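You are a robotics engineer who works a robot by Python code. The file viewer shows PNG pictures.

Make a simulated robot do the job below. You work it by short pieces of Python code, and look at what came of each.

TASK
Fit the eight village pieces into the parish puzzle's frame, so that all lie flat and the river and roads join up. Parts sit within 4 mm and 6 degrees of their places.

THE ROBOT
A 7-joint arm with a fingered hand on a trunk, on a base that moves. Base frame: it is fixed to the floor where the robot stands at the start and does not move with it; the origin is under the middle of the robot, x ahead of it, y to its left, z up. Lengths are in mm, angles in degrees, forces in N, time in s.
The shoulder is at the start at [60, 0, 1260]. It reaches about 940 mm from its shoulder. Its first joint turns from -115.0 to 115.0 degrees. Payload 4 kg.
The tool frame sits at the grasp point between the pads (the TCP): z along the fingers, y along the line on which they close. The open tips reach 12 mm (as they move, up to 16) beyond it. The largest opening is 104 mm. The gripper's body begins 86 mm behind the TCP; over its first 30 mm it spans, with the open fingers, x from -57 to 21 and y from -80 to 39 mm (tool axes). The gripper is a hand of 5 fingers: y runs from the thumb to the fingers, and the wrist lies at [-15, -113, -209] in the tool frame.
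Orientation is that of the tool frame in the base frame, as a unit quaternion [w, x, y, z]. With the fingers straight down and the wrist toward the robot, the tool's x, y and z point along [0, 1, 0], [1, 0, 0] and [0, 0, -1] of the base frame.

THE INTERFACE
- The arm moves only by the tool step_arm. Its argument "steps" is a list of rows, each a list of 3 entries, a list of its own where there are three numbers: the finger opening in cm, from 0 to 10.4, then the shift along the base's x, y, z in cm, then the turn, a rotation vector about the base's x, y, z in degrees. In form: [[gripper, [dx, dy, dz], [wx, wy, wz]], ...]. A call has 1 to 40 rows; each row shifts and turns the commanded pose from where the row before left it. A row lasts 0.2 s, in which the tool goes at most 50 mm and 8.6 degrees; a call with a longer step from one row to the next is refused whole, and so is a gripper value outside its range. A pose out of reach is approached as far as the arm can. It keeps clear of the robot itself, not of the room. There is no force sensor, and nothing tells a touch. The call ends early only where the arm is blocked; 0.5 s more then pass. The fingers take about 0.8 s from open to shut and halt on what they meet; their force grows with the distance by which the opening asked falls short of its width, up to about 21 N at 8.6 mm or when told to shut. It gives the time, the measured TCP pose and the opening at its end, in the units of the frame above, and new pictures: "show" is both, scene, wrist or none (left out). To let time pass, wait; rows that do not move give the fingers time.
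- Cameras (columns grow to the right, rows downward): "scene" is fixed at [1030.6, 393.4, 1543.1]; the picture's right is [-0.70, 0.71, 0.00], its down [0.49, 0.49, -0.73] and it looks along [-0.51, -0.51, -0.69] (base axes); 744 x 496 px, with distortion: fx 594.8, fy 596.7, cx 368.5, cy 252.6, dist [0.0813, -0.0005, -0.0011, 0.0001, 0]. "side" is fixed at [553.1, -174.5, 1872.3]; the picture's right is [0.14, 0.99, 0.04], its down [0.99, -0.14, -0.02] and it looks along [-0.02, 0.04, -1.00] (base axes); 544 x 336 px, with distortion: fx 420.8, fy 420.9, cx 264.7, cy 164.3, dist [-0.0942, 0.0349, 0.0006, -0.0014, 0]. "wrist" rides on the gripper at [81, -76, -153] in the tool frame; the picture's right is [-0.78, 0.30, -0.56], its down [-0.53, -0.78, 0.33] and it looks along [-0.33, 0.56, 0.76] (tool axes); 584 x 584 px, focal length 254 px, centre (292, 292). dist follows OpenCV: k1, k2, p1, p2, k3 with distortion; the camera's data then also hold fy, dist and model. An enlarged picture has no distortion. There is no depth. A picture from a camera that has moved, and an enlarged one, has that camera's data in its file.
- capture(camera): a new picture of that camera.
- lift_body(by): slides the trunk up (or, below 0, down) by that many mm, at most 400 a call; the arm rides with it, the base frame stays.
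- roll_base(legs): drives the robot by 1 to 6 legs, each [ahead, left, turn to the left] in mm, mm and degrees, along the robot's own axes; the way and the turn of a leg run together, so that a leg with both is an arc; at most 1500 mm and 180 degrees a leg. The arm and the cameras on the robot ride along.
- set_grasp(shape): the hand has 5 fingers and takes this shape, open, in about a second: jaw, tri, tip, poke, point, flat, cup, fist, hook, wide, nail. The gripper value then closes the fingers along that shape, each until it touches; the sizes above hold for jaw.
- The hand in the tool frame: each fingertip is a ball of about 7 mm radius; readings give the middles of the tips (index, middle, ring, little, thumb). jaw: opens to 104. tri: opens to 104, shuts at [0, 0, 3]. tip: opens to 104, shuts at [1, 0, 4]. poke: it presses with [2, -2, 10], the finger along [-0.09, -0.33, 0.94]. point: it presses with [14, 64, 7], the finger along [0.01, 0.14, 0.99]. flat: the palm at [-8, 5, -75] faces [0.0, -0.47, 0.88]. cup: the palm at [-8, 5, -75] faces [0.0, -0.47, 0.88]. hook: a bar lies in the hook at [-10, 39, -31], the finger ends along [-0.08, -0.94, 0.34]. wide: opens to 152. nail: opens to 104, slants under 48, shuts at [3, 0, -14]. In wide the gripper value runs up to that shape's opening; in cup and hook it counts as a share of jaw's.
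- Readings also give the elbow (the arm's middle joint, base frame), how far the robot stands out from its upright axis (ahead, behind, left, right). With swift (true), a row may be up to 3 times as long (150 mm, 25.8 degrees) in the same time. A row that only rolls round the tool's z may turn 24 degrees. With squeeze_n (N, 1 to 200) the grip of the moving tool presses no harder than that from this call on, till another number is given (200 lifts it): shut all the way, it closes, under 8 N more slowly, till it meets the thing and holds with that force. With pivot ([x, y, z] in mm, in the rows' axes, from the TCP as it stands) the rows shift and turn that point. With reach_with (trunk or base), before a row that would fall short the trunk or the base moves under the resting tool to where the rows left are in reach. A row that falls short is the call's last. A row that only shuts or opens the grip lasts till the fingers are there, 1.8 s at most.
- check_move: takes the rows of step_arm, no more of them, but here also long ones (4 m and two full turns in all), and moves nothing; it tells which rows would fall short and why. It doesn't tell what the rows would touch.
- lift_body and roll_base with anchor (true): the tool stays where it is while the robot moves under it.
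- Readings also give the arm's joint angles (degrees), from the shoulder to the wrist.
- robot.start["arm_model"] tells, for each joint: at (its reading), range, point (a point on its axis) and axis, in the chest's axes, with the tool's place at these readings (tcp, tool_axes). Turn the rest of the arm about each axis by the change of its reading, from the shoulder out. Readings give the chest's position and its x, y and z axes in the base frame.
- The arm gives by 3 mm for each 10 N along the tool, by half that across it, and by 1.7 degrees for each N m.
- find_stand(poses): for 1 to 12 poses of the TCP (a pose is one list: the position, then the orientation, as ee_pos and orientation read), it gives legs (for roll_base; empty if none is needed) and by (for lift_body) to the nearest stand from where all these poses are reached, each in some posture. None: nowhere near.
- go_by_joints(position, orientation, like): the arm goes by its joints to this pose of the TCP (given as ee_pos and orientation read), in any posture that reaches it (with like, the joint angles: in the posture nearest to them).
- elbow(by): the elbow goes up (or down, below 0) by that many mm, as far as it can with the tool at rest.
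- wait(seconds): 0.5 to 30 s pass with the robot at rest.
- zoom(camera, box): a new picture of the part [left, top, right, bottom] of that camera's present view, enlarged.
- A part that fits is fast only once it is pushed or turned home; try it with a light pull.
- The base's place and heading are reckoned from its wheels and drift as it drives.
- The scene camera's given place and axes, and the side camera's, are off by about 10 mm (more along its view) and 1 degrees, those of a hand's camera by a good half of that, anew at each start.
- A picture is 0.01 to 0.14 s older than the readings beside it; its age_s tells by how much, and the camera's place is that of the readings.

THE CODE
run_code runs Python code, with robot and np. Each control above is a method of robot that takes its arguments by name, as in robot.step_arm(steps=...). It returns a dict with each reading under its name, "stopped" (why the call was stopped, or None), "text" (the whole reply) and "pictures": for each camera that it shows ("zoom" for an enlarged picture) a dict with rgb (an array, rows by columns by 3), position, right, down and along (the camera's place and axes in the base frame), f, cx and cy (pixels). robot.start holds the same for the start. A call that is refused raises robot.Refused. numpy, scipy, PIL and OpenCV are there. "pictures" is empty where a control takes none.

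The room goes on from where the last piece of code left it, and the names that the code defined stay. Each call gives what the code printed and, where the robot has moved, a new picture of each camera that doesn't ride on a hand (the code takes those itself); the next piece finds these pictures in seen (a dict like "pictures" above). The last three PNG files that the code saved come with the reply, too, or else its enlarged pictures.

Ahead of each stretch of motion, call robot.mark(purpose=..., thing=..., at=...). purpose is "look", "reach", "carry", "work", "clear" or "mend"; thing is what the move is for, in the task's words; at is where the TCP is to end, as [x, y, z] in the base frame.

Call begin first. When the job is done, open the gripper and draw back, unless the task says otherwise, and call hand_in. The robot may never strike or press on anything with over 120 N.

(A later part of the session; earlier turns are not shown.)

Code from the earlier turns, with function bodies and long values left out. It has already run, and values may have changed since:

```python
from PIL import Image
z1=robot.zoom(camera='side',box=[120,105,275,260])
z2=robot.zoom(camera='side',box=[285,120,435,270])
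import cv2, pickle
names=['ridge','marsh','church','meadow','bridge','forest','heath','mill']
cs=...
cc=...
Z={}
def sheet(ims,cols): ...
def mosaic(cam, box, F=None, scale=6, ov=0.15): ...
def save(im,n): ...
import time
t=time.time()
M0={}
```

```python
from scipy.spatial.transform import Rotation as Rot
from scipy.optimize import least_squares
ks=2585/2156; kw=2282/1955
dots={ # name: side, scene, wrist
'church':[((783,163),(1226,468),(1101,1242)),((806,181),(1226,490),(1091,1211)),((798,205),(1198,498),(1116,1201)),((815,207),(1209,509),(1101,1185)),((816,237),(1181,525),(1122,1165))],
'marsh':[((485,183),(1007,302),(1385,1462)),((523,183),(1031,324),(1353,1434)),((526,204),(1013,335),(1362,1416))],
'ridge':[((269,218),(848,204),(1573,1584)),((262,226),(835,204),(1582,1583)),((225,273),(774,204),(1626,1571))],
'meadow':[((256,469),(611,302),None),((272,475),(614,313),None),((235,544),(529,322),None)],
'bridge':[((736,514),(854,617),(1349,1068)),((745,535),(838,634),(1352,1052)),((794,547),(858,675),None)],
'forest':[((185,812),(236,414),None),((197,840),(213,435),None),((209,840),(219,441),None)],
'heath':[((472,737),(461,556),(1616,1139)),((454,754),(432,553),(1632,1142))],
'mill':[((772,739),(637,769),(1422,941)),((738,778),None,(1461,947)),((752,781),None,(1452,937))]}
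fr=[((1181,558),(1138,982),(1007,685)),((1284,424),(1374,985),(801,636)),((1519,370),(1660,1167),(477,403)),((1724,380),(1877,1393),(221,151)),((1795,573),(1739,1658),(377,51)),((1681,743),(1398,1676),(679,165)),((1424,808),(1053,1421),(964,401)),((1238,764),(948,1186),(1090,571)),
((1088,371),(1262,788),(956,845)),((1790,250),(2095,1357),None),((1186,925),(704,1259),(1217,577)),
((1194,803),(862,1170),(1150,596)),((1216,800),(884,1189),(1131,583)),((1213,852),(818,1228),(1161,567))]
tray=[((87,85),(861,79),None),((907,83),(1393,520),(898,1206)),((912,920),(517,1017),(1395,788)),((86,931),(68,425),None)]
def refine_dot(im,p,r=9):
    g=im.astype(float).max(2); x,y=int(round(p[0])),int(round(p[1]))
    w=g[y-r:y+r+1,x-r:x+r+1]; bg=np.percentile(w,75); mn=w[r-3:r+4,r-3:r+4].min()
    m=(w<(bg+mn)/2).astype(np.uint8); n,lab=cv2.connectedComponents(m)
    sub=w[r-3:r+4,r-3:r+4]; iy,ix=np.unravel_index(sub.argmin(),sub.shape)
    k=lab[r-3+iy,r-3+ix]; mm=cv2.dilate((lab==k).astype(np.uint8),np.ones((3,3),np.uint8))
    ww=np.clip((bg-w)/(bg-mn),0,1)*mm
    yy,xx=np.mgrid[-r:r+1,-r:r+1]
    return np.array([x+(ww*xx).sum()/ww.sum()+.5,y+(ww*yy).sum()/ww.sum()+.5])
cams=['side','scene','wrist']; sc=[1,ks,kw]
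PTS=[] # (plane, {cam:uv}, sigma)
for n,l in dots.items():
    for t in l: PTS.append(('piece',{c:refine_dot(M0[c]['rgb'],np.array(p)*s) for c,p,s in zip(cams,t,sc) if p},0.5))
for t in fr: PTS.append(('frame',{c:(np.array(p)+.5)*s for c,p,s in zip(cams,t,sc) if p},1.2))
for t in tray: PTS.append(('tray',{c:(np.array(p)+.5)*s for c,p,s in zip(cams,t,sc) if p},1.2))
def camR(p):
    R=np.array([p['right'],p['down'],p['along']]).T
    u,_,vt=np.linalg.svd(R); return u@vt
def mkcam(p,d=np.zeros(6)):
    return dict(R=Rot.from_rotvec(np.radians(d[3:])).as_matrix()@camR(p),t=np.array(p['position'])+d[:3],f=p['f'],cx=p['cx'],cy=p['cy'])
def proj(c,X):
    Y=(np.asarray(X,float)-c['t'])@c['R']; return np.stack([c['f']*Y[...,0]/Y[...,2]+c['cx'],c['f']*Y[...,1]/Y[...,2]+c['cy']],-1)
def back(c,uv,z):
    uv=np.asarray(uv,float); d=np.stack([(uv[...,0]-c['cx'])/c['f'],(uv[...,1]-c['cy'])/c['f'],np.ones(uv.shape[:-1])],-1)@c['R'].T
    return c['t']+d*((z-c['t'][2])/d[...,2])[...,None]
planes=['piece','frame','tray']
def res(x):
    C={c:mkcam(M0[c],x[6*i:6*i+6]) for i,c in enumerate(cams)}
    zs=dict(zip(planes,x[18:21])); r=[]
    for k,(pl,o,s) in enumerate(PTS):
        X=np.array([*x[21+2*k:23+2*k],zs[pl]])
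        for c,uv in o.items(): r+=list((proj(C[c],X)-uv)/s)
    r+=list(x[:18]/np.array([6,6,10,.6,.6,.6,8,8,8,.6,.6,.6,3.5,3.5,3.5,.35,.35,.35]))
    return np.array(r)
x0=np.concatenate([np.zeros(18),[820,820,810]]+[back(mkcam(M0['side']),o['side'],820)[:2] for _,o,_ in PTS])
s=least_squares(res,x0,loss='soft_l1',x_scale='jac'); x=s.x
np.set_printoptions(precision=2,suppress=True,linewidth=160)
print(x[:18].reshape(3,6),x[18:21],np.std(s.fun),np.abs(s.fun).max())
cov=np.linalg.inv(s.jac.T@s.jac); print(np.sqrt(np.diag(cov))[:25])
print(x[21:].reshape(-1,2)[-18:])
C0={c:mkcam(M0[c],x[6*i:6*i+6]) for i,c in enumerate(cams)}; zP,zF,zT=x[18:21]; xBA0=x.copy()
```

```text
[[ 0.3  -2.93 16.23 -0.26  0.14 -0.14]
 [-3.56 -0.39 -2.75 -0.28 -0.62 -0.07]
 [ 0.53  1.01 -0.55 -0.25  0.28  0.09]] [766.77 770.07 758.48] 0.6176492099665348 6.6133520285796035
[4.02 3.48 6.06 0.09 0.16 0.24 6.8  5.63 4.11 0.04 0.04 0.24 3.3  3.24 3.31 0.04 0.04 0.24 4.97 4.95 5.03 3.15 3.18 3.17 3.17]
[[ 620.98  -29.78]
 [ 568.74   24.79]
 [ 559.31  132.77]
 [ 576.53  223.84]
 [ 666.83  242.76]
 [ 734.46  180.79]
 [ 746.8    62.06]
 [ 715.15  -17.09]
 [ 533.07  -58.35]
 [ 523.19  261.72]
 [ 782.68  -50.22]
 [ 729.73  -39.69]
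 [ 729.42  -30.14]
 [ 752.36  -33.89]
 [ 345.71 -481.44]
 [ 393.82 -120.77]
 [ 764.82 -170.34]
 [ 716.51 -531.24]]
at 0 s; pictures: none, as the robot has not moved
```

```python
def ortho(c,im,z,x0,x1,y0,y1,s=4,interp=cv2.INTER_CUBIC):
    # rows = +x, cols = +y (as the side camera sees it)
    xs=x0+(np.arange(int((x1-x0)*s))+.5)/s; ys=y0+(np.arange(int((y1-y0)*s))+.5)/s
    X,Y=np.meshgrid(xs,ys,indexing='ij'); uv=proj(c,np.stack([X,Y,np.full_like(X,z)],-1))-.5
    return cv2.remap(im,uv[...,0].astype(np.float32),uv[...,1].astype(np.float32),interp)
V0={'ridge':[(221,125),(270,161),(331,166),(331,180),(183,320),(141,279),(133,222),(187,180)],
'marsh':[(451,111),(473,100),(488,104),(552,190),(636,258),(634,265),(470,298),(383,255),(433,191)],
'church':[(728,117),(770,129),(812,120),(848,175),(863,239),(831,295),(775,330),(753,323),(699,259),(683,178)],
'meadow':[(179,411),(317,434),(311,511),(282,583),(208,607),(159,563),(97,539)],
'bridge':[(767,375),(843,446),(899,539),(796,555),(702,609),(668,555)],
'forest':[(207,705),(249,706),(287,775),(341,829),(292,871),(106,827),(119,769),(165,726)],
'heath':[(461,679),(553,731),(621,814),(623,830),(558,845),(507,886),(461,852),(400,852),(401,790)],
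'mill':[(734,672),(812,689),(876,739),(812,870),(776,909),(718,877),(679,824),(725,754)]}
from scipy.ndimage import map_coordinates, gaussian_filter
def fit_poly(im,V,mode='out',rng=5,trim=4):
    # im float gray (bright inside); V px (continuous). returns refined vertices
    V=np.array(V,float); n=len(V); L=[]
    area=0.5*np.sum(V[:,0]*np.roll(V[:,1],-1)-V[:,1]*np.roll(V[:,0],-1))
    for i in range(n):
        a,b=V[i],V[(i+1)%n]; d=b-a; l=np.linalg.norm(d); d/=l; nn=np.array([d[1],-d[0]])*np.sign(area)
        if l<2*trim+6: L.append((nn,nn@a)); continue
        ts=np.arange(trim,l-trim,1.); os_=np.arange(-rng,rng+.01,.25)
        P=a+ts[:,None,None]*d+os_[None,:,None]*nn
        g=map_coordinates(im,[P[...,1]-.5,P[...,0]-.5],order=3)
        dg=-np.gradient(g,axis=1); k=dg.argmax(1); o=os_[k]; w=dg.max(1)
        ok=w>0.4*np.median(w)
        for _ in range(4):
            cf=np.polyfit(ts[ok],o[ok],1); e=np.abs(np.polyval(cf,ts)-o); ok=(e<max(.4,2*np.median(e)))
        p=a+cf[1]*nn; q=a+l*d+np.polyval(cf,l)*nn; dd=(q-p)/np.linalg.norm(q-p); n2=np.array([dd[1],-dd[0]])*np.sign(area)
        L.append((n2,n2@p))
    return np.array([np.linalg.solve(np.array([L[i-1][0],L[i][0]]),[L[i-1][1],L[i][1]]) for i in range(n)])
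im=M0['side']['rgb']; g=gaussian_filter(im.astype(float).max(2),.7)
PV={}; vis=cv2.resize(im[:, :1000],None,fx=2,fy=2,interpolation=cv2.INTER_CUBIC)
for n in names:
    v=fit_poly(g,np.array(V0[n])+.5,rng=3); v=fit_poly(g,v,rng=2.5)
    PV[n]=back(C0['side'],v,zP)[:,:2]
    cv2.polylines(vis,[np.round((v*2-.5)*16).astype(np.int32)],True,(0,255,255),1,cv2.LINE_AA,4)
    print(n,np.round(np.linalg.norm(np.roll(PV[n],-1,0)-PV[n],axis=1),1))
FV=x[21:].reshape(-1,2)[-18:-10].copy()
print(np.linalg.norm(np.roll(FV,-1,0)-FV,axis=1))
def parea(V): return 0.5*np.sum(V[:,0]*np.roll(V[:,1],-1)-V[:,1]*np.roll(V[:,0],-1))
print(sum(parea(v) for v in PV.values()),parea(FV), sum(np.linalg.norm(np.roll(v,-1,0)-v,axis=1).sum() for v in PV.values()))
save(vis,'vis.png')
```

```text
ridge [27.3 26.6  7.1 89.3 25.8 26.  29.8 29.2]
marsh [10.6  7.  47.9 47.7  3.  74.2 43.5 36.3 36.6]
church [19.7 19.4 29.2 29.6 29.5 28.7 10.4 37.4 37.1 33.4]
meadow [61.5 34.1 34.8 33.4 29.  29.5 67.1]
bridge [47.5 47.7 47.3 47.6 28.5 91.1]
forest [19.  34.7 34.2 28.7 84.  26.9 27.1 19.8]
heath [47.2 47.8  6.8 29.1 29.2 26.2 26.2 28.  55.4]
mill [36.  36.2 64.1 24.2 29.2 29.5 37.2 36.4]
[ 75.54 108.39  92.69  92.26  91.73 119.37  85.25  95.02]
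-39658.41278208561 -40839.61470581284 2304.777866188701
at 0 s; pictures: none, as the robot has not moved
```

```python
# edge i runs from vertex i to i+1
pairs=[('marsh',2,'bridge',1),('marsh',3,'bridge',0),('bridge',2,'heath',1),('bridge',3,'heath',0),
('marsh',7,'mill',1),('marsh',8,'mill',0),('mill',6,'church',8),('mill',7,'church',7),('mill',4,'meadow',5),('mill',5,'meadow',4),
('church',9,'meadow',3),('meadow',1,'forest',2),('meadow',2,'forest',1),('forest',7,'church',1),('forest',0,'church',0),
('forest',5,'ridge',1),('forest',6,'ridge',0),('ridge',6,'church',3),('ridge',7,'church',2),('ridge',4,'heath',6),('ridge',5,'heath',5),
('heath',3,'church',5),('heath',4,'church',4),('church',6,'marsh',0),('heath',2,'marsh',1)]
def R2(a): c,s_=np.cos(a),np.sin(a); return np.array([[c,-s_],[s_,c]])
def rigid2(A,B):
    a,b=A.mean(0),B.mean(0); H=(A-a).T@(B-b); th=np.arctan2(H[0,1]-H[1,0],H[0,0]+H[1,1]); return th,b-R2(th)@a
def E(V,i): return V[[i,(i+1)%len(V)]]
placed={'church':PV['church'].copy()}
while len(placed)<8:
    for n in names:
        if n in placed: continue
        A=[];B=[]
        for a,i,b,j in pairs:
            if b==n: a,i,b,j=b,j,a,i
            if a==n and b in placed: A+=list(E(PV[a],i)); B+=list(E(placed[b],j)[::-1])
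        if len(A)>=4:
            th,t=rigid2(np.array(A),np.array(B)); placed[n]=PV[n]@R2(th).T+t
            print(n,np.degrees(th),np.abs(np.array(A)@R2(th).T+t-B).max())
# fit to frame
used={(a,i) for a,i,b,j in pairs}|{(b,j) for a,i,b,j in pairs}
outer=[(n,i) for n in names for i in range(len(PV[n])) if (n,i) not in used]
def segd(p,V):
    a=V; b=np.roll(V,-1,0); t=np.clip(((p-a)*(b-a)).sum(1)/((b-a)**2).sum(1),0,1); return np.linalg.norm(a+t[:,None]*(b-a)-p,axis=1)
OP=np.concatenate([E(placed[n],i) for n,i in outer]); best=[]
for a0 in range(0,360,15):
    f=lambda q:np.array([segd(p,FV).min() for p in (OP-OP.mean(0))@R2(q[0]).T+q[1:]])
    s=least_squares(f,[np.radians(a0),*FV.mean(0)]); best.append((s.cost,tuple(s.x)))
best.sort(); print(best[:4]); q=np.array(best[0][1])
placed={n:(v-OP.mean(0))@R2(q[0]).T+q[1:] for n,v in placed.items()}
fedge=[(n,i,int(segd(E(placed[n],i).mean(0),FV).argmin())) for n,i in outer]; print(fedge)
K0={'ridge':(210,215),'marsh':(492,215),'church':(772,213),'meadow':(211,505),'bridge':(773,502),'forest':(209,798),'heath':(492,795),'mill':(774,791)}
cen={n:back(C0['side'],np.array(K0[n])+.5,zP+20)[:2] for n in names}
def nrm(e): d=e[1]-e[0]; d=d/np.linalg.norm(d); return np.array([-d[1],d[0]])  # outward for these (clockwise) polygons
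def layout(q): return {n:(PV[n]-cen[n])@R2(q[3*k]).T+q[3*k+1:3*k+3] for k,n in enumerate(names)}
def gaps(q):
    L=layout(q); r=[];r2=[]
    for a,i,b,j in pairs:
        ea,eb=E(L[a],i),E(L[b],j); l=np.linalg.norm(ea[1]-ea[0]); nn=nrm(ea)-nrm(eb); nn/=np.linalg.norm(nn)
        r+=list((eb[::-1]-ea)@nn)
    for n,i,k in fedge:
        e=E(FV,k); r2+=list((e[0]-E(L[n],i))@nrm(e))
    return np.array(r),np.array(r2)
q0=[]
for n in names:
    th,t=rigid2(PV[n]-cen[n],placed[n]); q0+=[th,*t]
s=least_squares(lambda q:np.concatenate([gaps(q)[0]-q[24],gaps(q)[1]-q[25]]),q0+[1,1],loss='soft_l1',f_scale=.3); qL=s.x
print(qL[24:],*gaps(qL),sep='\n')
for k,n in enumerate(names): print(n,cen[n],qL[3*k+1:3*k+3],(np.degrees(qL[3*k])+180)%360-180)
def render(q):
    x0,x1,y0,y1=510,800,-70,290; S=4
    out=ortho(C0['side'],M0['side']['rgb'],zF,x0,x1,y0,y1,S); L=layout(q)
    xs=x0+(np.arange(out.shape[0])+.5)/S; ys=y0+(np.arange(out.shape[1])+.5)/S; G=np.stack(np.meshgrid(xs,ys,indexing='ij'),-1)
    for k,n in enumerate(names):
        src=(G-q[3*k+1:3*k+3])@R2(q[3*k])+cen[n]; uv=proj(C0['side'],np.concatenate([src,np.full(src.shape[:2]+(1,),zP)],-1))-.5
        im=cv2.remap(M0['side']['rgb'],uv[...,0].astype(np.float32),uv[...,1].astype(np.float32),cv2.INTER_CUBIC)
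        m=np.zeros(out.shape[:2],np.uint8); cv2.fillPoly(m,[np.round((((L[n]-[x0,y0])*S-.5)[:,::-1])*16).astype(np.int32)],1,shift=4)
        out[m>0]=im[m>0]
    return out
save(render(qL),'layout.png')
```

```text
ridge 64.7497780109784 0.1496234995287864
forest 164.94539622639087 0.4997865406169524
heath -160.00550372495564 0.3704682023986976
mill -134.95835467319162 0.6297287252992874
marsh -45.287022455842475 0.4346612138735111
meadow 34.942228072555686 0.42116637551913527
bridge 139.9028910883774 0.3116562924605546
[(np.float64(15.418681044454855), (np.float64(4.639695161287725), np.float64(651.7373593088024), np.float64(103.00200820444704))), (np.float64(15.41868104445752), (np.float64(4.639695145053), np.float64(651.7373594127466), np.float64(103.00200805357383))), (np.float64(15.418681044458047), (np.float64(4.639695144893133), np.float64(651.7373594140948), np.float64(103.0020080650535))), (np.float64(15.4186810444584), (np.float64(4.63969514384301), np.float64(651.7373594222798), np.float64(103.00200805160001)))]
[('ridge', 2, 4), ('ridge', 3, 5), ('marsh', 4, 7), ('marsh', 5, 0), ('marsh', 6, 1), ('meadow', 0, 3), ('meadow', 6, 2), ('bridge', 4, 6), ('bridge', 5, 7), ('forest', 3, 3), ('forest', 4, 4), ('heath', 7, 5), ('heath', 8, 6), ('mill', 2, 1), ('mill', 3, 2)]
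[0.66 0.89]
[0.77 0.72 0.63 0.6  0.56 0.74 0.61 0.74 0.71 0.68 0.67 0.74 0.69 0.66 0.76 0.79 0.75 0.53 0.74 0.69 0.71 0.53 0.61 0.81 0.77 0.8  0.59 0.65 0.35 0.78 0.72
 0.77 0.52 0.59 0.76 0.63 0.65 0.53 0.67 0.71 0.71 0.64 0.55 0.62 0.77 0.74 0.44 0.29 0.6  0.66]
[0.9  1.1  0.74 0.88 1.13 0.7  0.36 0.63 0.97 0.89 0.89 0.79 1.05 0.97 0.91 0.91 1.1  0.72 0.61 0.69 1.1  0.86 0.77 0.87 1.04 0.88 1.   0.95 0.99 0.88]
ridge [ 414.18 -429.18] [717.84 132.23] -30.525172123344532
marsh [ 430.7  -308.67] [606.53  32.65] -140.45787969867996
church [ 446.35 -188.02] [656.91 119.7 ] -95.50801134803548
meadow [ 538.75 -445.41] [610.57 191.83] -60.54008449051713
bridge [ 571.31 -204.94] [667.46   7.71] 44.45075637247547
forest [ 663.76 -462.99] [676.79 195.9 ] 69.38783578806368
heath [ 679.88 -342.64] [703.27  57.84] 104.50081120343441
mill [ 695.63 -221.77] [593.59 109.4 ] 129.424334338895
at 0 s; pictures: layout.png
```

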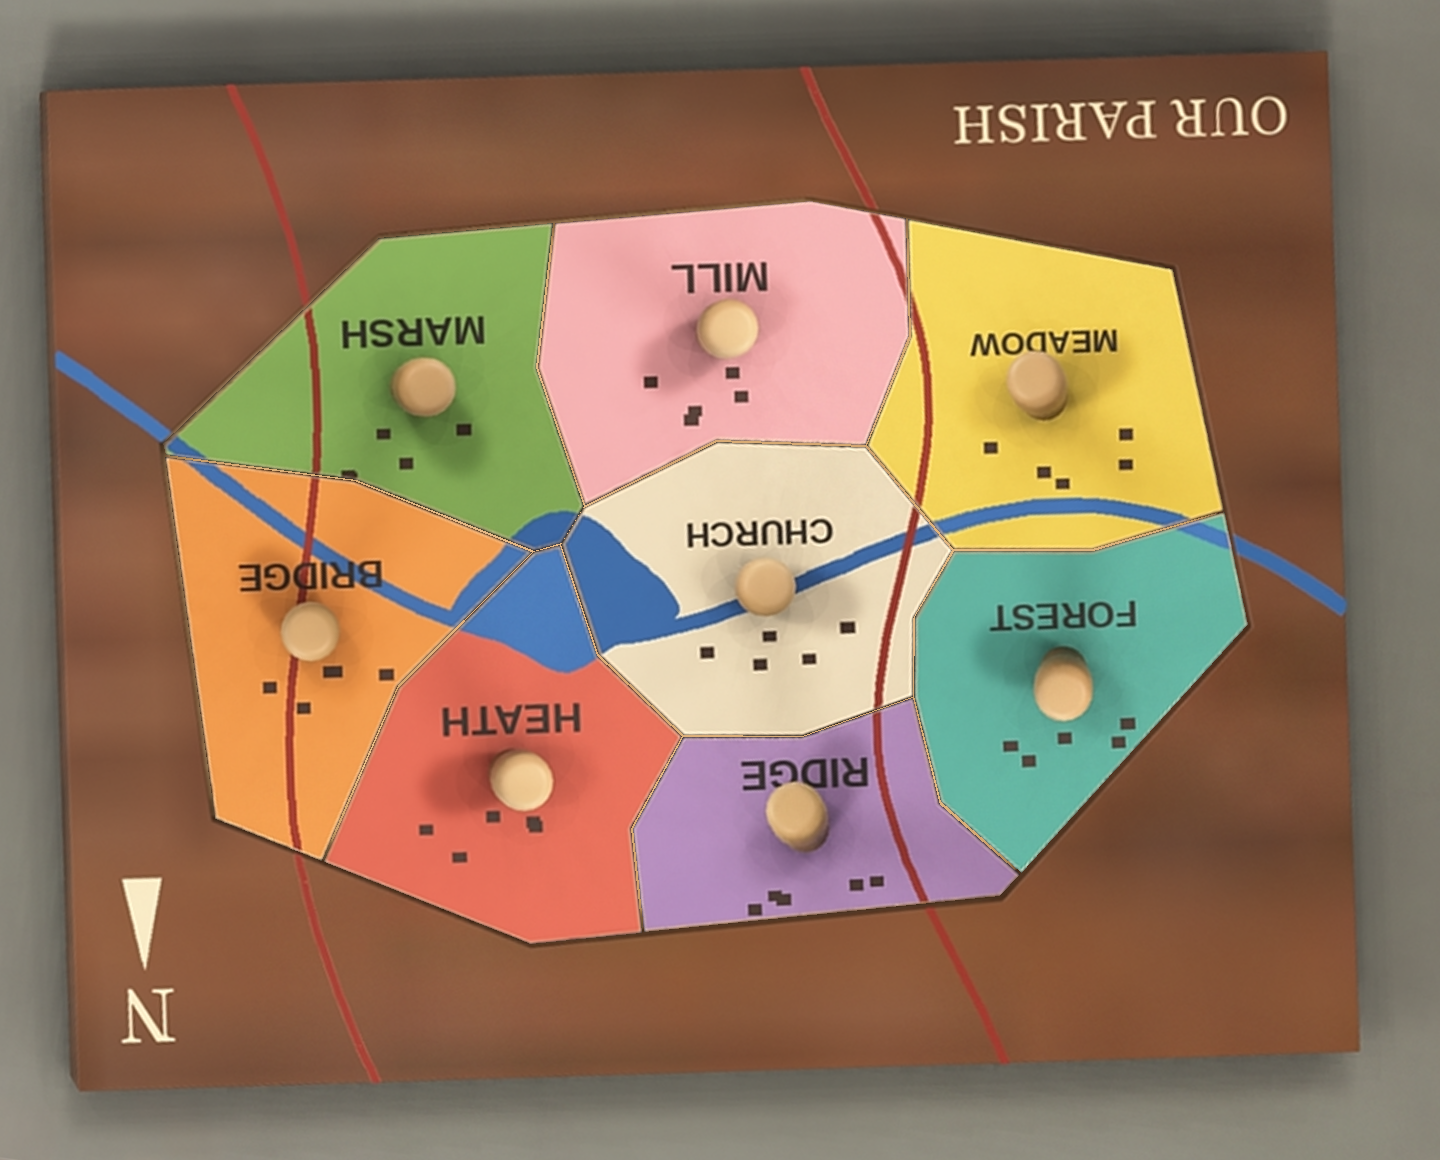

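```python
def vert_rect(c,im,p,z0,z1,half=20,S=16):
    # vertical plane through p, facing the camera
    d=np.array(p)-c['t'][:2]; d/=np.linalg.norm(d); e=np.array([d[1],-d[0]])
    a=(np.arange(2*half*S)+.5)/S-half; z=z1-(np.arange(int((z1-z0)*S))+.5)/S
    X=np.zeros((len(z),len(a),3)); X[...,:2]=np.array(p)+a[None,:,None]*e; X[...,2]=z[:,None]
    uv=proj(c,X)-.5; o=cv2.remap(im,uv[...,0].astype(np.float32),uv[...,1].astype(np.float32),cv2.INTER_CUBIC)
    for zz in range(int(np.ceil(z0/5)*5),int(z1),5):
        r=int((z1-zz)*S); cv2.line(o,(0,r),(40,r),(0,255,255),1); cv2.putText(o,str(zz),(42,r+4),0,.45,(0,255,255),1)
    for aa in range(-15,16,5): cv2.line(o,(int((aa+half)*S),0),(int((aa+half)*S),25),(0,255,255),1)
    return o
ims=[vert_rect(C0['scene'],M0['scene']['rgb'],cen['mill'],755,800),vert_rect(C0['wrist'],M0['wrist']['rgb'],cen['mill'],755,800),
vert_rect(C0['scene'],M0['scene']['rgb'],PV['mill'][2],745,790),vert_rect(C0['wrist'],M0['wrist']['rgb'],FV[4],745,790),
vert_rect(C0['scene'],M0['scene']['rgb'],FV[0],745,790),vert_rect(C0['wrist'],M0['wrist']['rgb'],[533.07,-58.35],745,790)]
save(sheet(ims,3),'vert.png')
```

```text
at 0 s; pictures: vert.png
```

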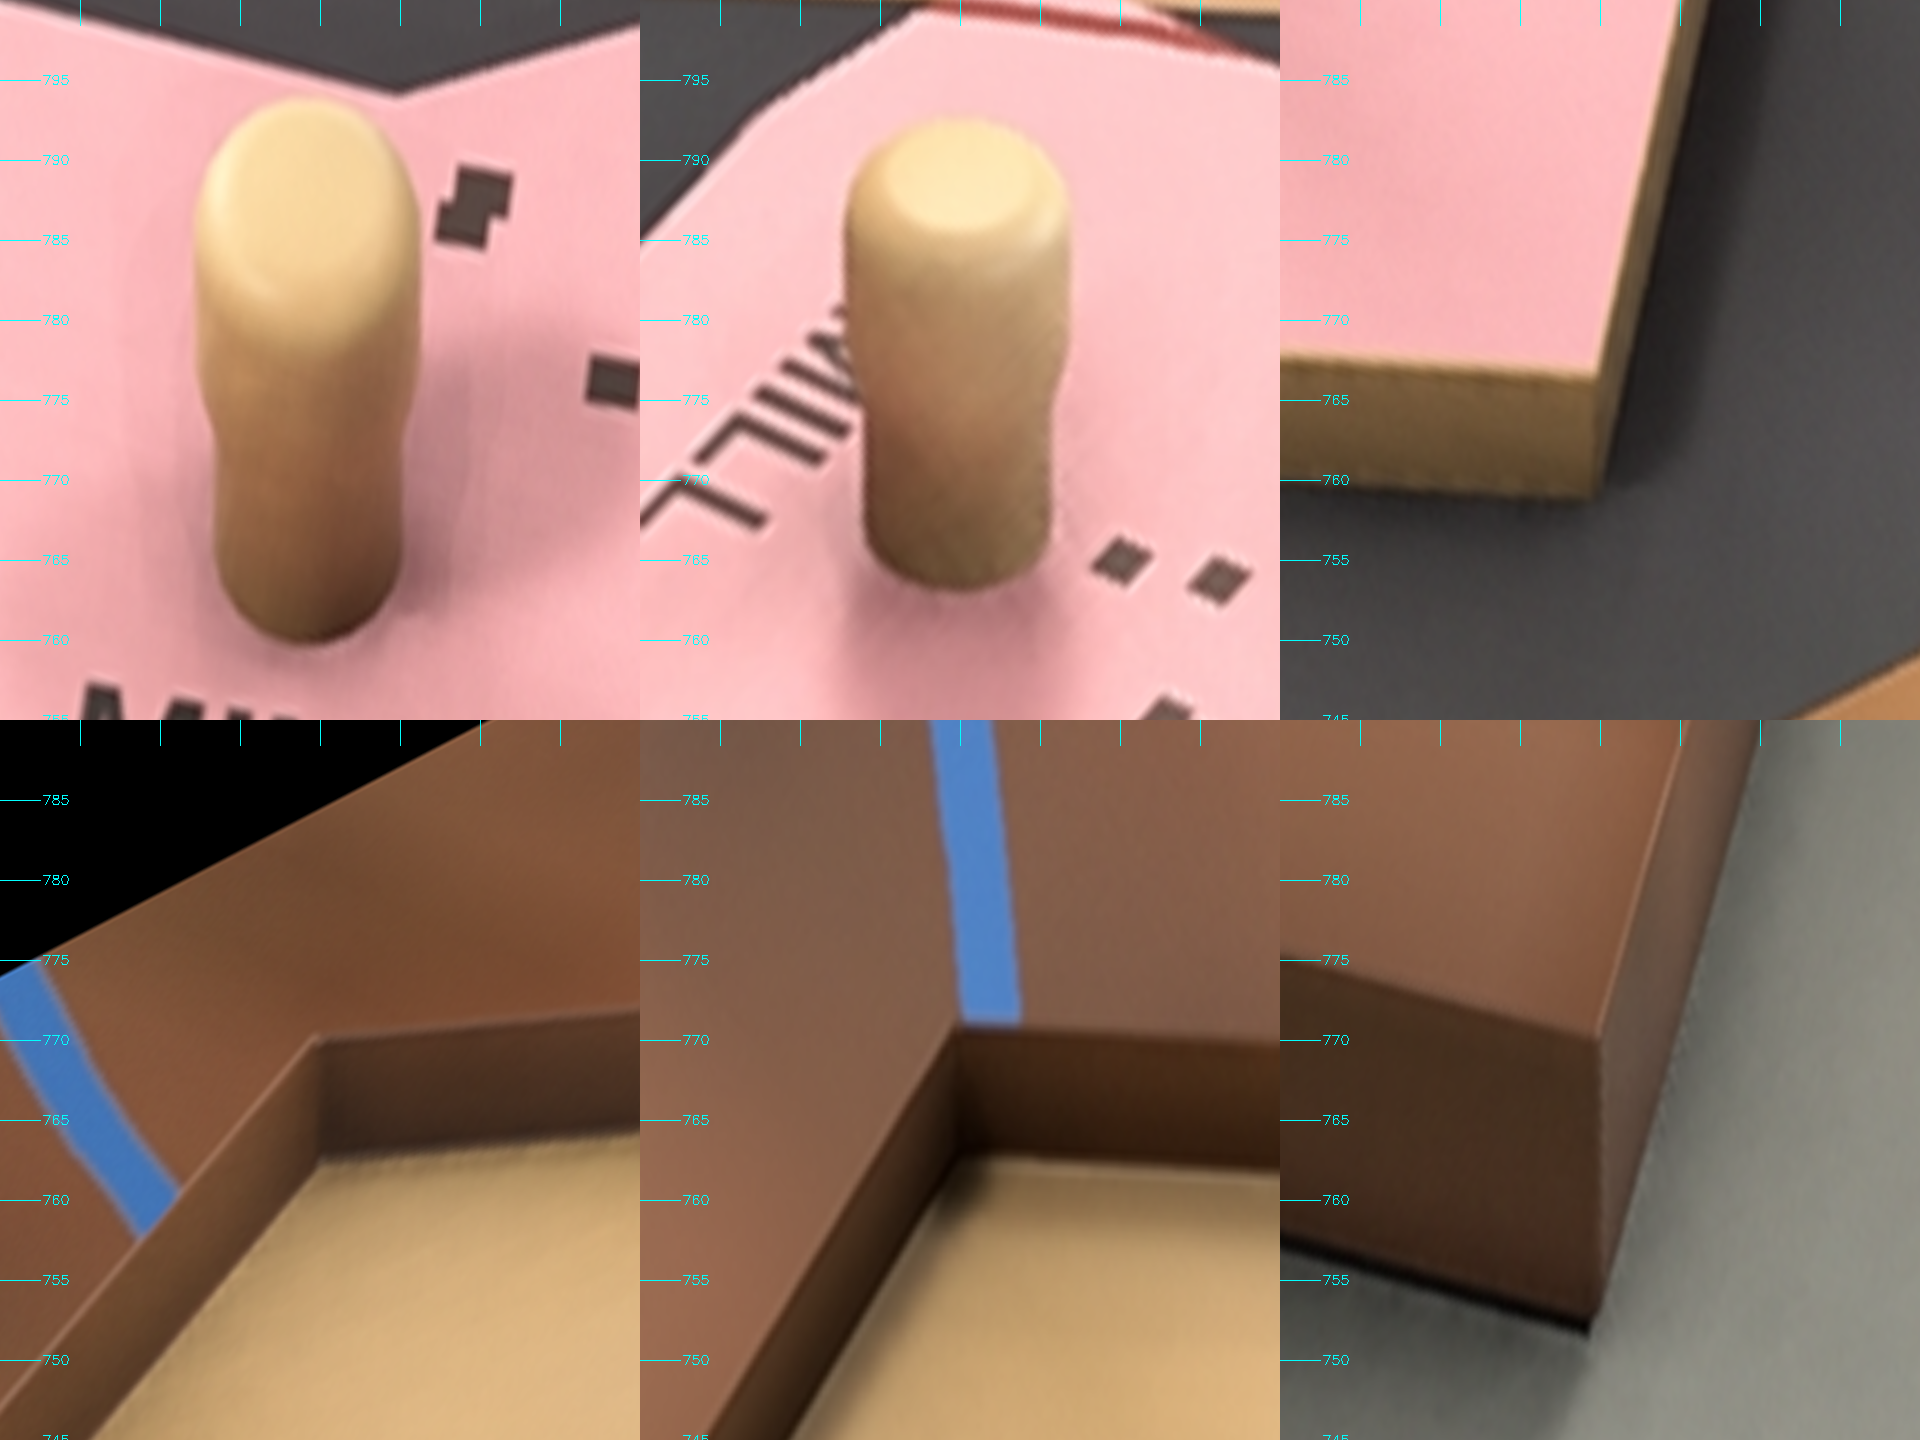

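```python
RN=np.array([[0,1,0],[1,0,0],[0,0,-1.]]).T
def Rz(a): return Rot.from_euler('z',a,degrees=True).as_matrix()
def Rtool(psi): return Rz(psi)@RN
def q2R(q): return Rot.from_quat([q[1],q[2],q[3],q[0]]).as_matrix()
def rv(R): return np.degrees(Rot.from_matrix(R).as_rotvec())
def Rv(v): return Rot.from_rotvec(np.radians(v)).as_matrix()
p_start=np.array(robot.start['ee_pos']); R_start=q2R(robot.start['orientation'])
tgt={n:qL[3*k+1:3*k+3].copy() for k,n in enumerate(names)}
dth={n:(np.degrees(qL[3*k])+180)%360-180 for k,n in enumerate(names)}
def chk(way,p0=p_start,psi0=0):
    rows=[]; p=np.array(p0,float); a=psi0
    for q,b in way:
        rows.append([3.5,list((np.array(q)-p)/10),[0,0,float(b-a)]]); p=np.array(q,float); a=b
    return robot.check_move(steps=rows)
r=chk([([*cen['marsh'],830],60),([*cen['marsh'],785],60),([*cen['marsh'],850],60),([*tgt['marsh'],850],60+dth['marsh']),([*tgt['marsh'],788],60+dth['marsh'])])
print(r)
AM=robot.start['arm_model']
def fk(q):
    R=np.eye(3); t=np.zeros(3); pts=[]
    for i in range(7):
        a=np.array(AM['axis'][i]); p=np.array(AM['point'][i]); Ri=Rv(a/np.linalg.norm(a)*(q[i]-AM['at'][i]))
        pts.append(R@p+t); t=R@(p-Ri@p)+t; R=R@Ri
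    return R@np.array(AM['tcp'])+t,R@np.array(AM['tool_axes']).T,np.array(pts)
lo,hi=np.array(AM['range']).T
def ik(p,R,q0,zc=1259.2):
    def f(q):
        a,b,_=fk(q); return np.concatenate([a+[0,0,zc]-p,3*rv(b@R.T),1.0*((q-(lo+hi)/2)/((hi-lo)/2))**3])
    s=least_squares(f,np.clip(q0,lo+1,hi-1),bounds=(lo,hi)); return s.x,np.abs(s.fun[:6]).max()
for nm,pp in [('marsh',[*cen['marsh'],785]),('mill',[*cen['mill'],785]),('forest',[*cen['forest'],785]),('T church',[*tgt['church'],788])]:
    for sgn in (1,-1):
        q=np.array(AM['at'])
        for psi in range(0,121*sgn,30*sgn):
            q,e=ik(np.array(pp),Rtool(psi),q); print(nm,psi,np.round(q),round(e,1),np.round(fk(q)[2][3]+[0,0,1259]))
```

```text
{'stopped': None, 'text': 'every row is in reach\nfingertips at the last pose, as now bent (base frame): [[622.0, -23.0, 785.0], [606.0, -27.0, 784.0], [589.0, -29.0, 788.0], [574.0, -30.0, 807.0], [597.0, 92.0, 786.0]]', 'every row is in reach': '', 'fingertips at the last pose, as now bent (base frame)': [[622.0, -23.0, 785.0], [606.0, -27.0, 784.0], [589.0, -29.0, 788.0], [574.0, -30.0, 807.0], [597.0, 92.0, 786.0]], 'pictures': {}}
marsh 0 [ 38.  79. -17.  91. -61. -43.  28.] 0.0 [ 332. -209. 1324.]
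marsh 30 [ 35.  84. -26.  79. -85. -58.  31.] 0.0 [ 345. -199. 1295.]
marsh 60 [  33.   90.  -33.   65. -100.  -73.   25.] 0.0 [ 354. -189. 1260.]
marsh 90 [  30.   96.  -40.   51. -111.  -85.   14.] 0.0 [ 363. -172. 1224.]
marsh 120 [  24.  101.  -50.   43. -116.  -92.   -3.] 0.0 [ 373. -141. 1193.]
marsh 0 [ 38.  79. -17.  91. -61. -43.  28.] 0.0 [ 332. -209. 1324.]
marsh -30 [ 31.  78. -16.  98. -25. -37.  27.] 0.0 [ 355. -173. 1331.]
marsh -60 [ 19.  79. -19.  99.  13. -26.  30.] 0.0 [ 386. -109. 1326.]
marsh -90 [ 34.  77.   6.  92.  72. -38. -20.] 0.0 [ 342. -192. 1336.]
marsh -120 [ 44.  83.  24.  81.  92. -60. -24.] 0.0 [ 310. -240. 1301.]
mill 0 [ 36.  92.  24.  51.  -1.   8. -42.] 0.0 [ 344. -203. 1248.]
mill 30 [ 40. 102.  43.  32.  -9.  37. -76.] 0.0 [ 322. -220. 1187.]
mill 60 [  30.  111.   62.    2.  -23.   67. -103.] 8.7 [ 343. -161. 1132.]
mill 90 [  28.  110.   75.    2.  -43.   76. -125.] 28.1 [ 350. -154. 1138.]
mill 120 [  25.  109.   80.    2.  -59.   83. -147.] 47.1 [ 360. -139. 1145.]
mill 0 [ 36.  92.  24.  51.  -1.   8. -42.] 0.0 [ 344. -203. 1248.]
mill -30 [ 12.  88. -13.  56.   7.   1.  15.] 0.0 [ 402.  -72. 1270.]
mill -60 [ -5.  98. -43.  48.  20.  22.  58.] 0.0 [ 406.   30. 1213.]
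mill -90 [ -0. 105. -51.  25.  15.  54.  93.] 0.0 [ 398.    3. 1167.]
mill -120 [ 11. 111.  38.   2. -73.  78. 120.] 16.5 [ 382.  -60. 1135.]
forest 0 [ 43. 112. -62.   2. -80. -40. 113.] 12.5 [ 299. -220. 1130.]
forest 30 [ 44. 111. -53.   2. -84. -51.  84.] 30.2 [ 295. -227. 1135.]
forest 60 [ 44. 110. -53.   2. -88. -61.  61.] 48.7 [ 299. -227. 1142.]
forest 90 [ 42. 108. -60.   2. -92. -69.  39.] 62.3 [ 308. -220. 1149.]
forest 120 [ 38. 108. -71.   2. -95. -74.  16.] 73.8 [ 322. -206. 1154.]
forest 0 [ 43. 112. -62.   2. -80. -40. 113.] 12.5 [ 299. -220. 1130.]
forest -30 [ 39. 112. -77.   2. -89. -31. 160.] 1.3 [ 312. -204. 1128.]
forest -60 [ 22. 108. -65.  32. -90. -21. 172.] 20.0 [ 370. -122. 1153.]
forest -90 [ 32. 111.  37.   2. -79.  48.  82.] 14.2 [ 336. -172. 1131.]
forest -120 [ 31. 111.  49.   2. -90.  60. 107.] 34.1 [ 341. -167. 1135.]
T church 0 [-17.  81.  -7.  74.  21. -11.  -4.] 0.0 [ 391.  100. 1312.]
T church 30 [  9.  85.  23.  70. -23.  -4. -20.] 0.0 [ 404.  -53. 1290.]
T church 60 [ 22.  97.  49.  58. -28.  24. -64.] 0.0 [ 381. -132. 1215.]
T church 90 [ 16. 104.  56.  36. -25.  55. -96.] 0.0 [ 388.  -91. 1177.]
T church 120 [  -2.  111.   56.    2.  -25.   84. -124.] 7.4 [ 387.   10. 1134.]
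T church 0 [-17.  81.  -7.  74.  21. -11.  -4.] 0.0 [ 391.  100. 1312.]
T church -30 [ -0.  88.  30.  68.  70. -46. -58.] 0.0 [ 410.    1. 1273.]
T church -60 [ -5.  93.  35.  54.  87. -64. -51.] 0.0 [ 408.   31. 1238.]
T church -90 [-11. 103.  44.  28.  97. -82. -45.] 0.0 [ 395.   67. 1181.]
T church -120 [-18. 111.  71.   2.  85. -94. -37.] 11.1 [ 370.  103. 1134.]
at 0 s; pictures: scene, side
```

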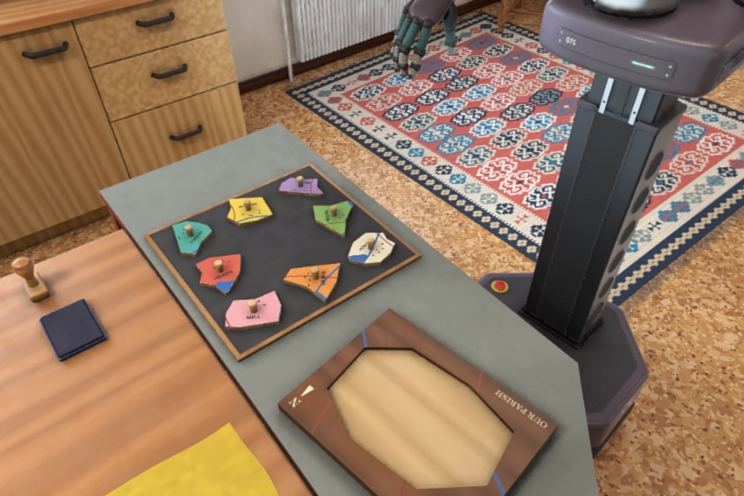

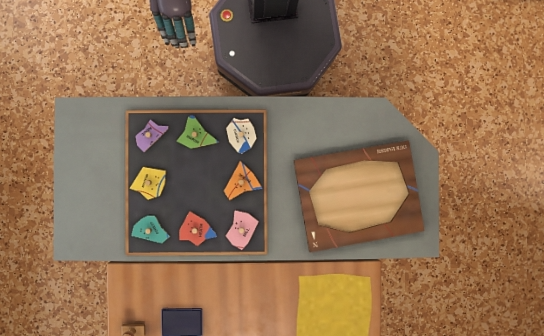

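```python
PSI={'ridge':0,'forest':-42,'meadow':22,'mill':-65,'marsh':70,'bridge':-30,'heath':-55,'church':62}
order=['ridge','forest','meadow','mill','marsh','bridge','heath','church']
for n in order:
    for pp,psi in (([*cen[n],785],PSI[n]),([*tgt[n],788],PSI[n]+dth[n])):
        q,e=ik(np.array(pp),Rtool(psi),np.array([20,70,0,90,0,-40,0.]),1109); print(n,round(psi),np.round(q),round(e,1),np.round(fk(q)[2][3]+[0,0,1109]))
robot.mark(purpose='reach',thing='ridge piece',at=[414,-429,785])
r=robot.set_grasp(shape='tri'); print(r['text'])
r=robot.lift_body(by=-150); print(r['text'])
last=r
w=robot.capture(camera='wrist'); print(w['text']); save(w['pictures']['wrist']['rgb'],'w.png')
```

```text
ridge 0 [ 38.  67. -35.  84. -85. -57.  57.] 0.0 [ 314. -199. 1243.]
ridge -31 [  5.  77.  44.  65.  82. -55. -80.] 0.0 [ 400.  -27. 1187.]
forest -42 [ 30.  81. -22.  40.  32.  25. -10.] 0.0 [ 358. -174. 1161.]
forest 27 [ -5.  65.  14.  76.  -8.   5. -12.] 0.0 [ 375.   29. 1260.]
meadow 22 [ 37.  83. -42.  48. -92. -70.  71.] 0.0 [ 338. -207. 1154.]
meadow -39 [ -7.  68.  34.  82.  89. -59. -55.] 0.0 [ 381.   38. 1243.]
mill -65 [ 34.  78.  43.  62.  83. -57. -78.] 0.0 [ 345. -189. 1182.]
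mill 64 [-23.  66. -33.  86. -87. -57.  54.] 0.0 [ 354.  123. 1254.]
marsh 70 [  30.   71.  -35.   75. -115.  -82.   25.] 0.0 [ 346. -164. 1225.]
marsh -70 [  6.  67.  33.  83.  98. -66. -44.] 0.0 [ 379.  -34. 1249.]
bridge -30 [ 13.  56. -11. 100.  -4. -11.  18.] 0.0 [ 341.  -65. 1307.]
bridge 14 [ 17.  62.  18.  85. -13.   0. -15.] 0.0 [ 355.  -88. 1275.]
heath -55 [ 12.  75. -29.  58.  12.  20.  33.] 0.0 [ 391.  -68. 1198.]
heath 50 [ 26.  78.  44.  64. -18.  29. -55.] 0.0 [ 367. -149. 1185.]
church 62 [  17.   62.  -32.   96. -105.  -69.   26.] 0.0 [ 356.  -89. 1273.]
church -34 [  5.  69.  37.  81.  82. -53. -65.] 0.0 [ 386.  -26. 1234.]
time: 0.9
ee_pos: [209.7, -265.5, 1025.0]
orientation: [0.0, 0.706, 0.708, -0.001]
width: 102.1
shape: tri
fingertips: [[8.1, 58.1, 3.3], [-9.3, 58.8, 4.4], [-25.6, -8.1, -50.5], [-35.8, -8.8, -55.1], [0.8, -59.1, 1.9]]
joint angles: [97.6, 30.1, 16.4, 132.3, -114.0, -31.6, 35.2]
elbow: [36.4, -173.9, 1563.3]
trunk travel left (down, up): [-840.0, 150.0]
robot x, y, heading: [3.0, -2.0, 0.0]
stands out: [286.0, 276.0, 276.0, 338.0]
chest position: [-0.6, -0.8, 1259.2]
chest axes: [[1.0, 0.0, -0.0001], [0.0, 1.0, 0.0005], [0.0001, -0.0005, 1.0]]
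time: 3.1
ee_pos: [210.9, -264.1, 875.2]
orientation: [0.0, 0.706, 0.708, -0.001]
width: 102.1
shape: tri
fingertips: [[8.1, 58.1, 3.3], [-9.3, 58.8, 4.4], [-24.7, -7.1, -54.7], [-37.9, -8.2, -60.9], [0.0, -59.8, 1.7]]
joint angles: [97.4, 29.9, 16.3, 132.3, -114.0, -31.6, 35.4]
elbow: [34.5, -175.0, 1411.0]
trunk travel left (down, up): [-690.0, 300.0]
robot x, y, heading: [3.0, -2.0, 0.0]
stands out: [287.0, 276.0, 276.0, 337.0]
chest position: [0.7, -0.3, 1110.9]
chest axes: [[1.0, 0.0, -0.0002], [0.0, 1.0, 0.0003], [0.0002, -0.0003, 1.0]]
taken
at 3 s; pictures: scene, side, w.png
```

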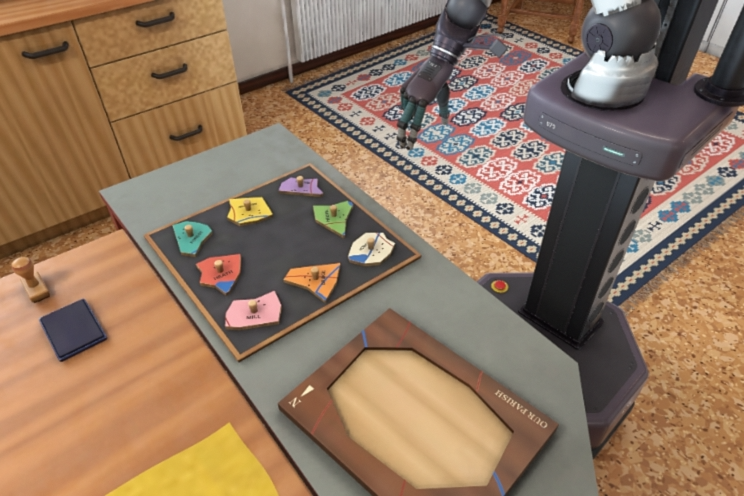

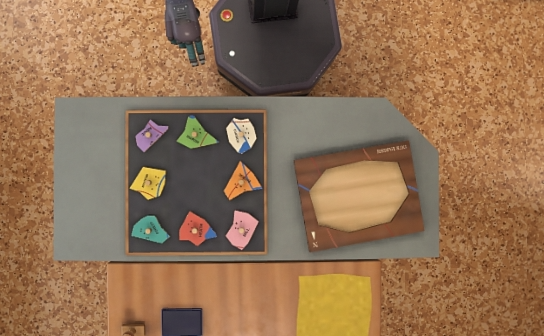

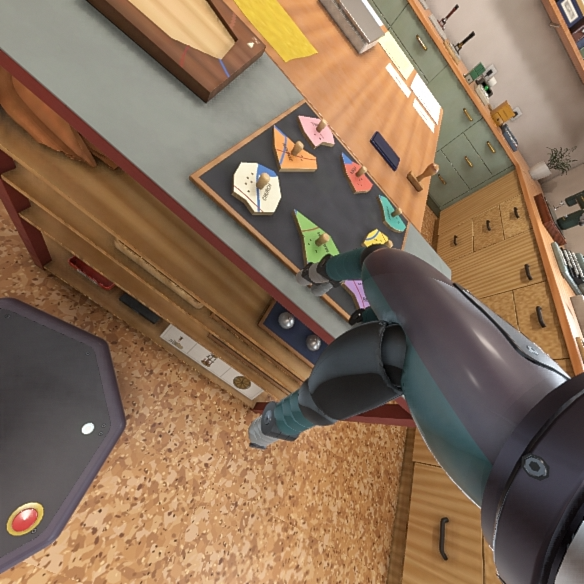

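```python
import datetime; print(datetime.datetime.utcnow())
def pose(r): return np.array(r['ee_pos'],float),q2R(r['orientation'])
def tips(r):
    p,R=pose(r); return p+np.array(r['fingertips'])@R.T
def withpic(c,p):
    d=dict(c); d.update(f=p['f'],cx=p['cx'],cy=p['cy']); return d
W0={'side':(420.8,264.7,164.3,-0.0942,0.0349),'scene':(594.8,368.5,252.6,0.0813,-0.0005),'wrist':(254.1,292,292,0,0)}
def rawuv(cam,c,X):
    f,cx,cy,k1,k2=W0[cam]; Y=(np.asarray(X,float)-c['t'])@c['R']; u=Y[...,:2]/Y[...,2:]; r2=(u**2).sum(-1,keepdims=True)
    return u*(1+k1*r2+k2*r2**2)*f+[cx,cy]
SZ={'side':(544,336),'scene':(744,496),'wrist':(584,584)}
def zoomat(cam,uv,scale=6):
    W,H=SZ[cam]; w,h=W/scale,H/scale; x=min(max(uv[0]-w/2,0),W-w); y=min(max(uv[1]-h/2,0),H-h)
    return robot.zoom(camera=cam,box=[int(round(x)),int(round(y)),int(round(x+w)),int(round(y+h))])['pictures']['zoom']
def drawtips(c,im,T,rad=7):
    im=im.copy()
    for X in T:
        uv=proj(c,X); d=((X-c['t'])@c['R'])[2]
        cv2.circle(im,tuple(np.round((uv-.5)*16).astype(int)),int(c['f']*rad/d*16),(255,255,0),1,cv2.LINE_AA,4)
    return im
T=tips(last)[[0,1,4]]; ims=[]
wp=w['pictures']['wrist']; cw=mkcam(wp,xBA0[12:18])
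TP=[]
for cam,c in (('side',C0['side']),('scene',C0['scene']),('wrist',cw)):
    for X in (T[:2].mean(0),T[2]):
        p=zoomat(cam,rawuv(cam,c,X)); TP.append((cam,p)); ims.append(drawtips(withpic(c,p),p['rgb'],T))
save(sheet(ims,2),'tips.png')
M1=mosaic('wrist',[130,0,420,270],scale=4); r1=last
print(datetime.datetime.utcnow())
```

```text
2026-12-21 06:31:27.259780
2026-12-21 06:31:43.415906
at 3 s; pictures: tips.png
```

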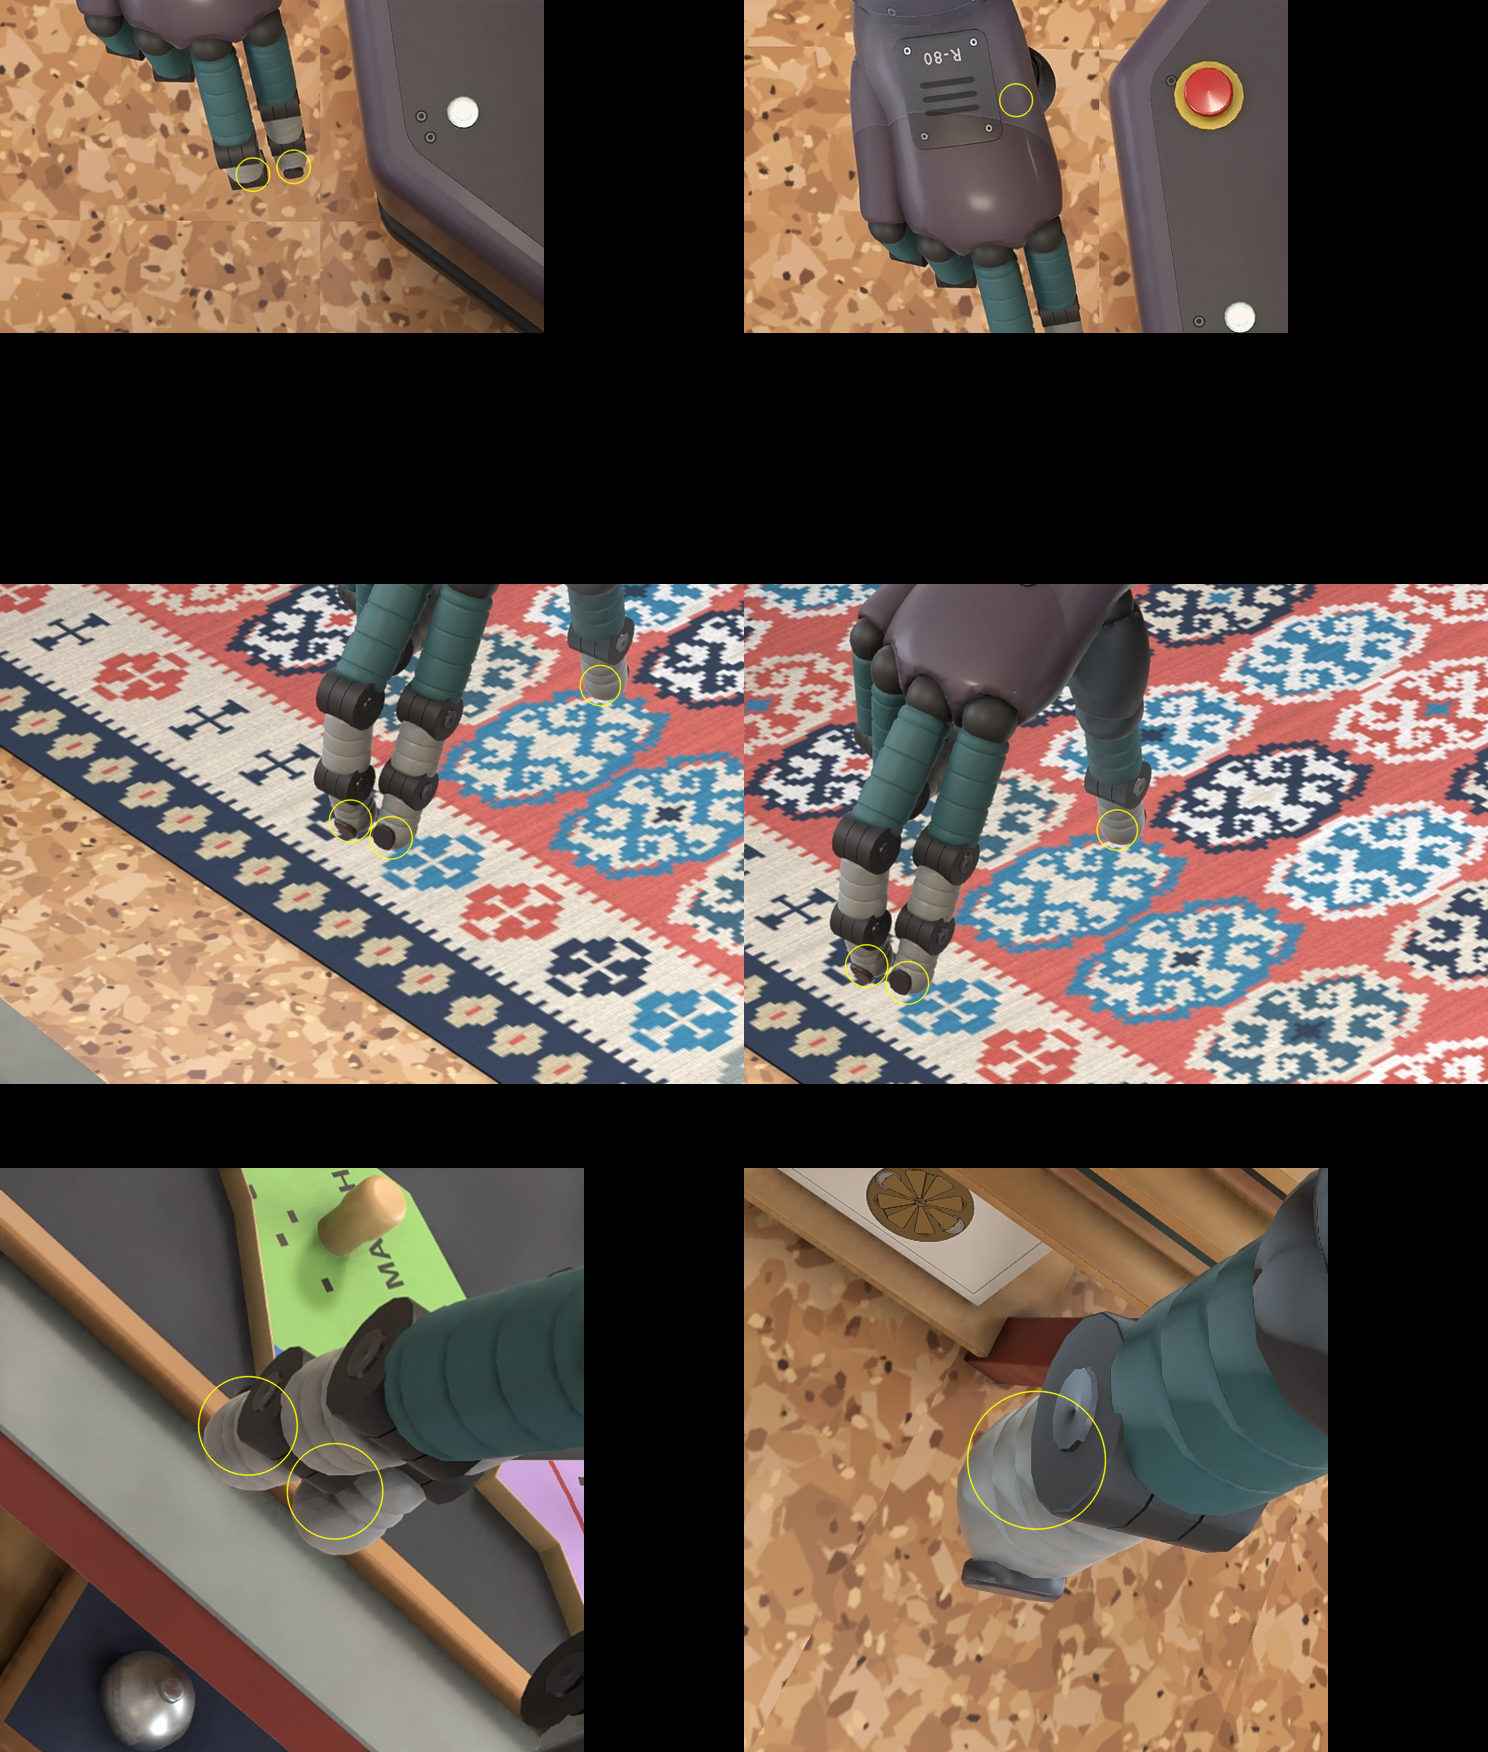

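```python
from scipy.interpolate import PchipInterpolator
CMD={'p':pose(last)[0].copy(),'R':pose(last)[1].copy(),'g':10.2}
LOG=[]
def send(rows,**kw):
    global last
    r=robot.step_arm(steps=rows,**kw); last=r
    for g,d,w_ in rows: CMD['p']=CMD['p']+np.array(d)*10; CMD['R']=Rv(w_)@CMD['R']; CMD['g']=g
    p,R=pose(r); LOG.append((CMD['p'].copy(),CMD['R'].copy(),r))
    print('t',r['time'],'stop',r['stopped'],'pos',p,'-cmd',p-CMD['p'],'rot-cmd',rv(R@CMD['R'].T),'w',r['width'],'q',np.round(r['joint angles']))
    return r
def plan(curve,R1,g1=None,v=44,wmax=8.0,acc=16,rot=(0,1),gr=(0,1),vend=None,nmin=1):
    # curve: dense Nx3 from the commanded position; the turn and the grip run over the given shares of its length
    curve=np.asarray(curve,float); s=np.r_[0,np.cumsum(np.linalg.norm(np.diff(curve,axis=0),axis=1))]; L=max(s[-1],1e-6)
    u=np.linspace(0,1,1001); P=np.stack([np.interp(u*L,s,curve[:,i]) for i in range(3)],1)
    w_=rv(R1@CMD['R'].T); a=np.clip((u-rot[0])/(rot[1]-rot[0]),0,1)
    if rot!=(0,1): a=gaussian_filter(a,15,mode='nearest'); a=(a-a[0])/(a[-1]-a[0])
    dl=np.maximum(np.linalg.norm(np.diff(P,axis=0),axis=1),np.diff(a)*np.linalg.norm(w_)*v/wmax)+1e-9
    m=np.r_[0,np.cumsum(dl)]; mm=(m[1:]+m[:-1])/2
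    sp=np.minimum(v,np.minimum(np.sqrt(2*acc*mm),np.sqrt(2*(vend or acc)*(m[-1]-mm))))
    t=np.r_[0,np.cumsum(dl/sp)]; n=max(nmin,int(np.ceil(t[-1]))); uu=np.interp(np.linspace(0,t[-1],n+1),t,u)
    PP=np.stack([np.interp(uu,u,P[:,i]) for i in range(3)],1); aa=np.interp(uu,u,a)
    g0=CMD['g']; g1=g0 if g1 is None else g1; gg=g0+(g1-g0)*np.clip((uu-gr[0])/(gr[1]-gr[0]),0,1)
    return [[float(round(gg[i+1],3)),[float(z) for z in (PP[i+1]-PP[i])/10],[float(z) for z in w_*(aa[i+1]-aa[i])]] for i in range(n)]
def bez(*c,n=200):
    c=np.array(c,float); t=np.linspace(0,1,n)[:,None,None]; P=np.repeat(c[None],n,0)
    while P.shape[1]>1: P=P[:,:-1]*(1-t)+P[:,1:]*t
    return P[:,0]
goal=np.array([*cen['ridge'],818.])
rows=plan(bez(CMD['p'],goal+[0,0,50],goal),Rtool(PSI['ridge']),3.6,gr=(0,.8))
print(len(rows),robot.check_move(steps=rows)['text'])
r=send(rows,show='wrist'); print(r['fingertips'],r['chest position'])
M2=mosaic('wrist',[60,60,520,520],scale=3); r2=last
save(M2['rgb'],'w.png')
```

```text
9 every row is in reach
fingertips at the last pose, as now bent (base frame): [[471.0, -422.0, 815.0], [472.0, -439.0, 814.0], [406.0, -455.0, 873.0], [405.0, -467.0, 879.0], [353.0, -430.0, 816.0]]
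t 6.2 stop None pos [ 411.5 -430.6  819.6] -cmd [-2.68 -1.42  1.6 ] rot-cmd [0.08 0.08 0.16] w 35.7 q [  68.   56.    8.   86. -125.  -32.   70.]
[[8.2, 25.8, 4.0], [-9.1, 25.4, 2.6], [-24.7, -7.1, -54.7], [-36.9, -7.6, -62.0], [0.1, -26.2, 2.6]] [1.2, -2.0, 1109.2]
at 6 s; pictures: scene, side, w.png
```

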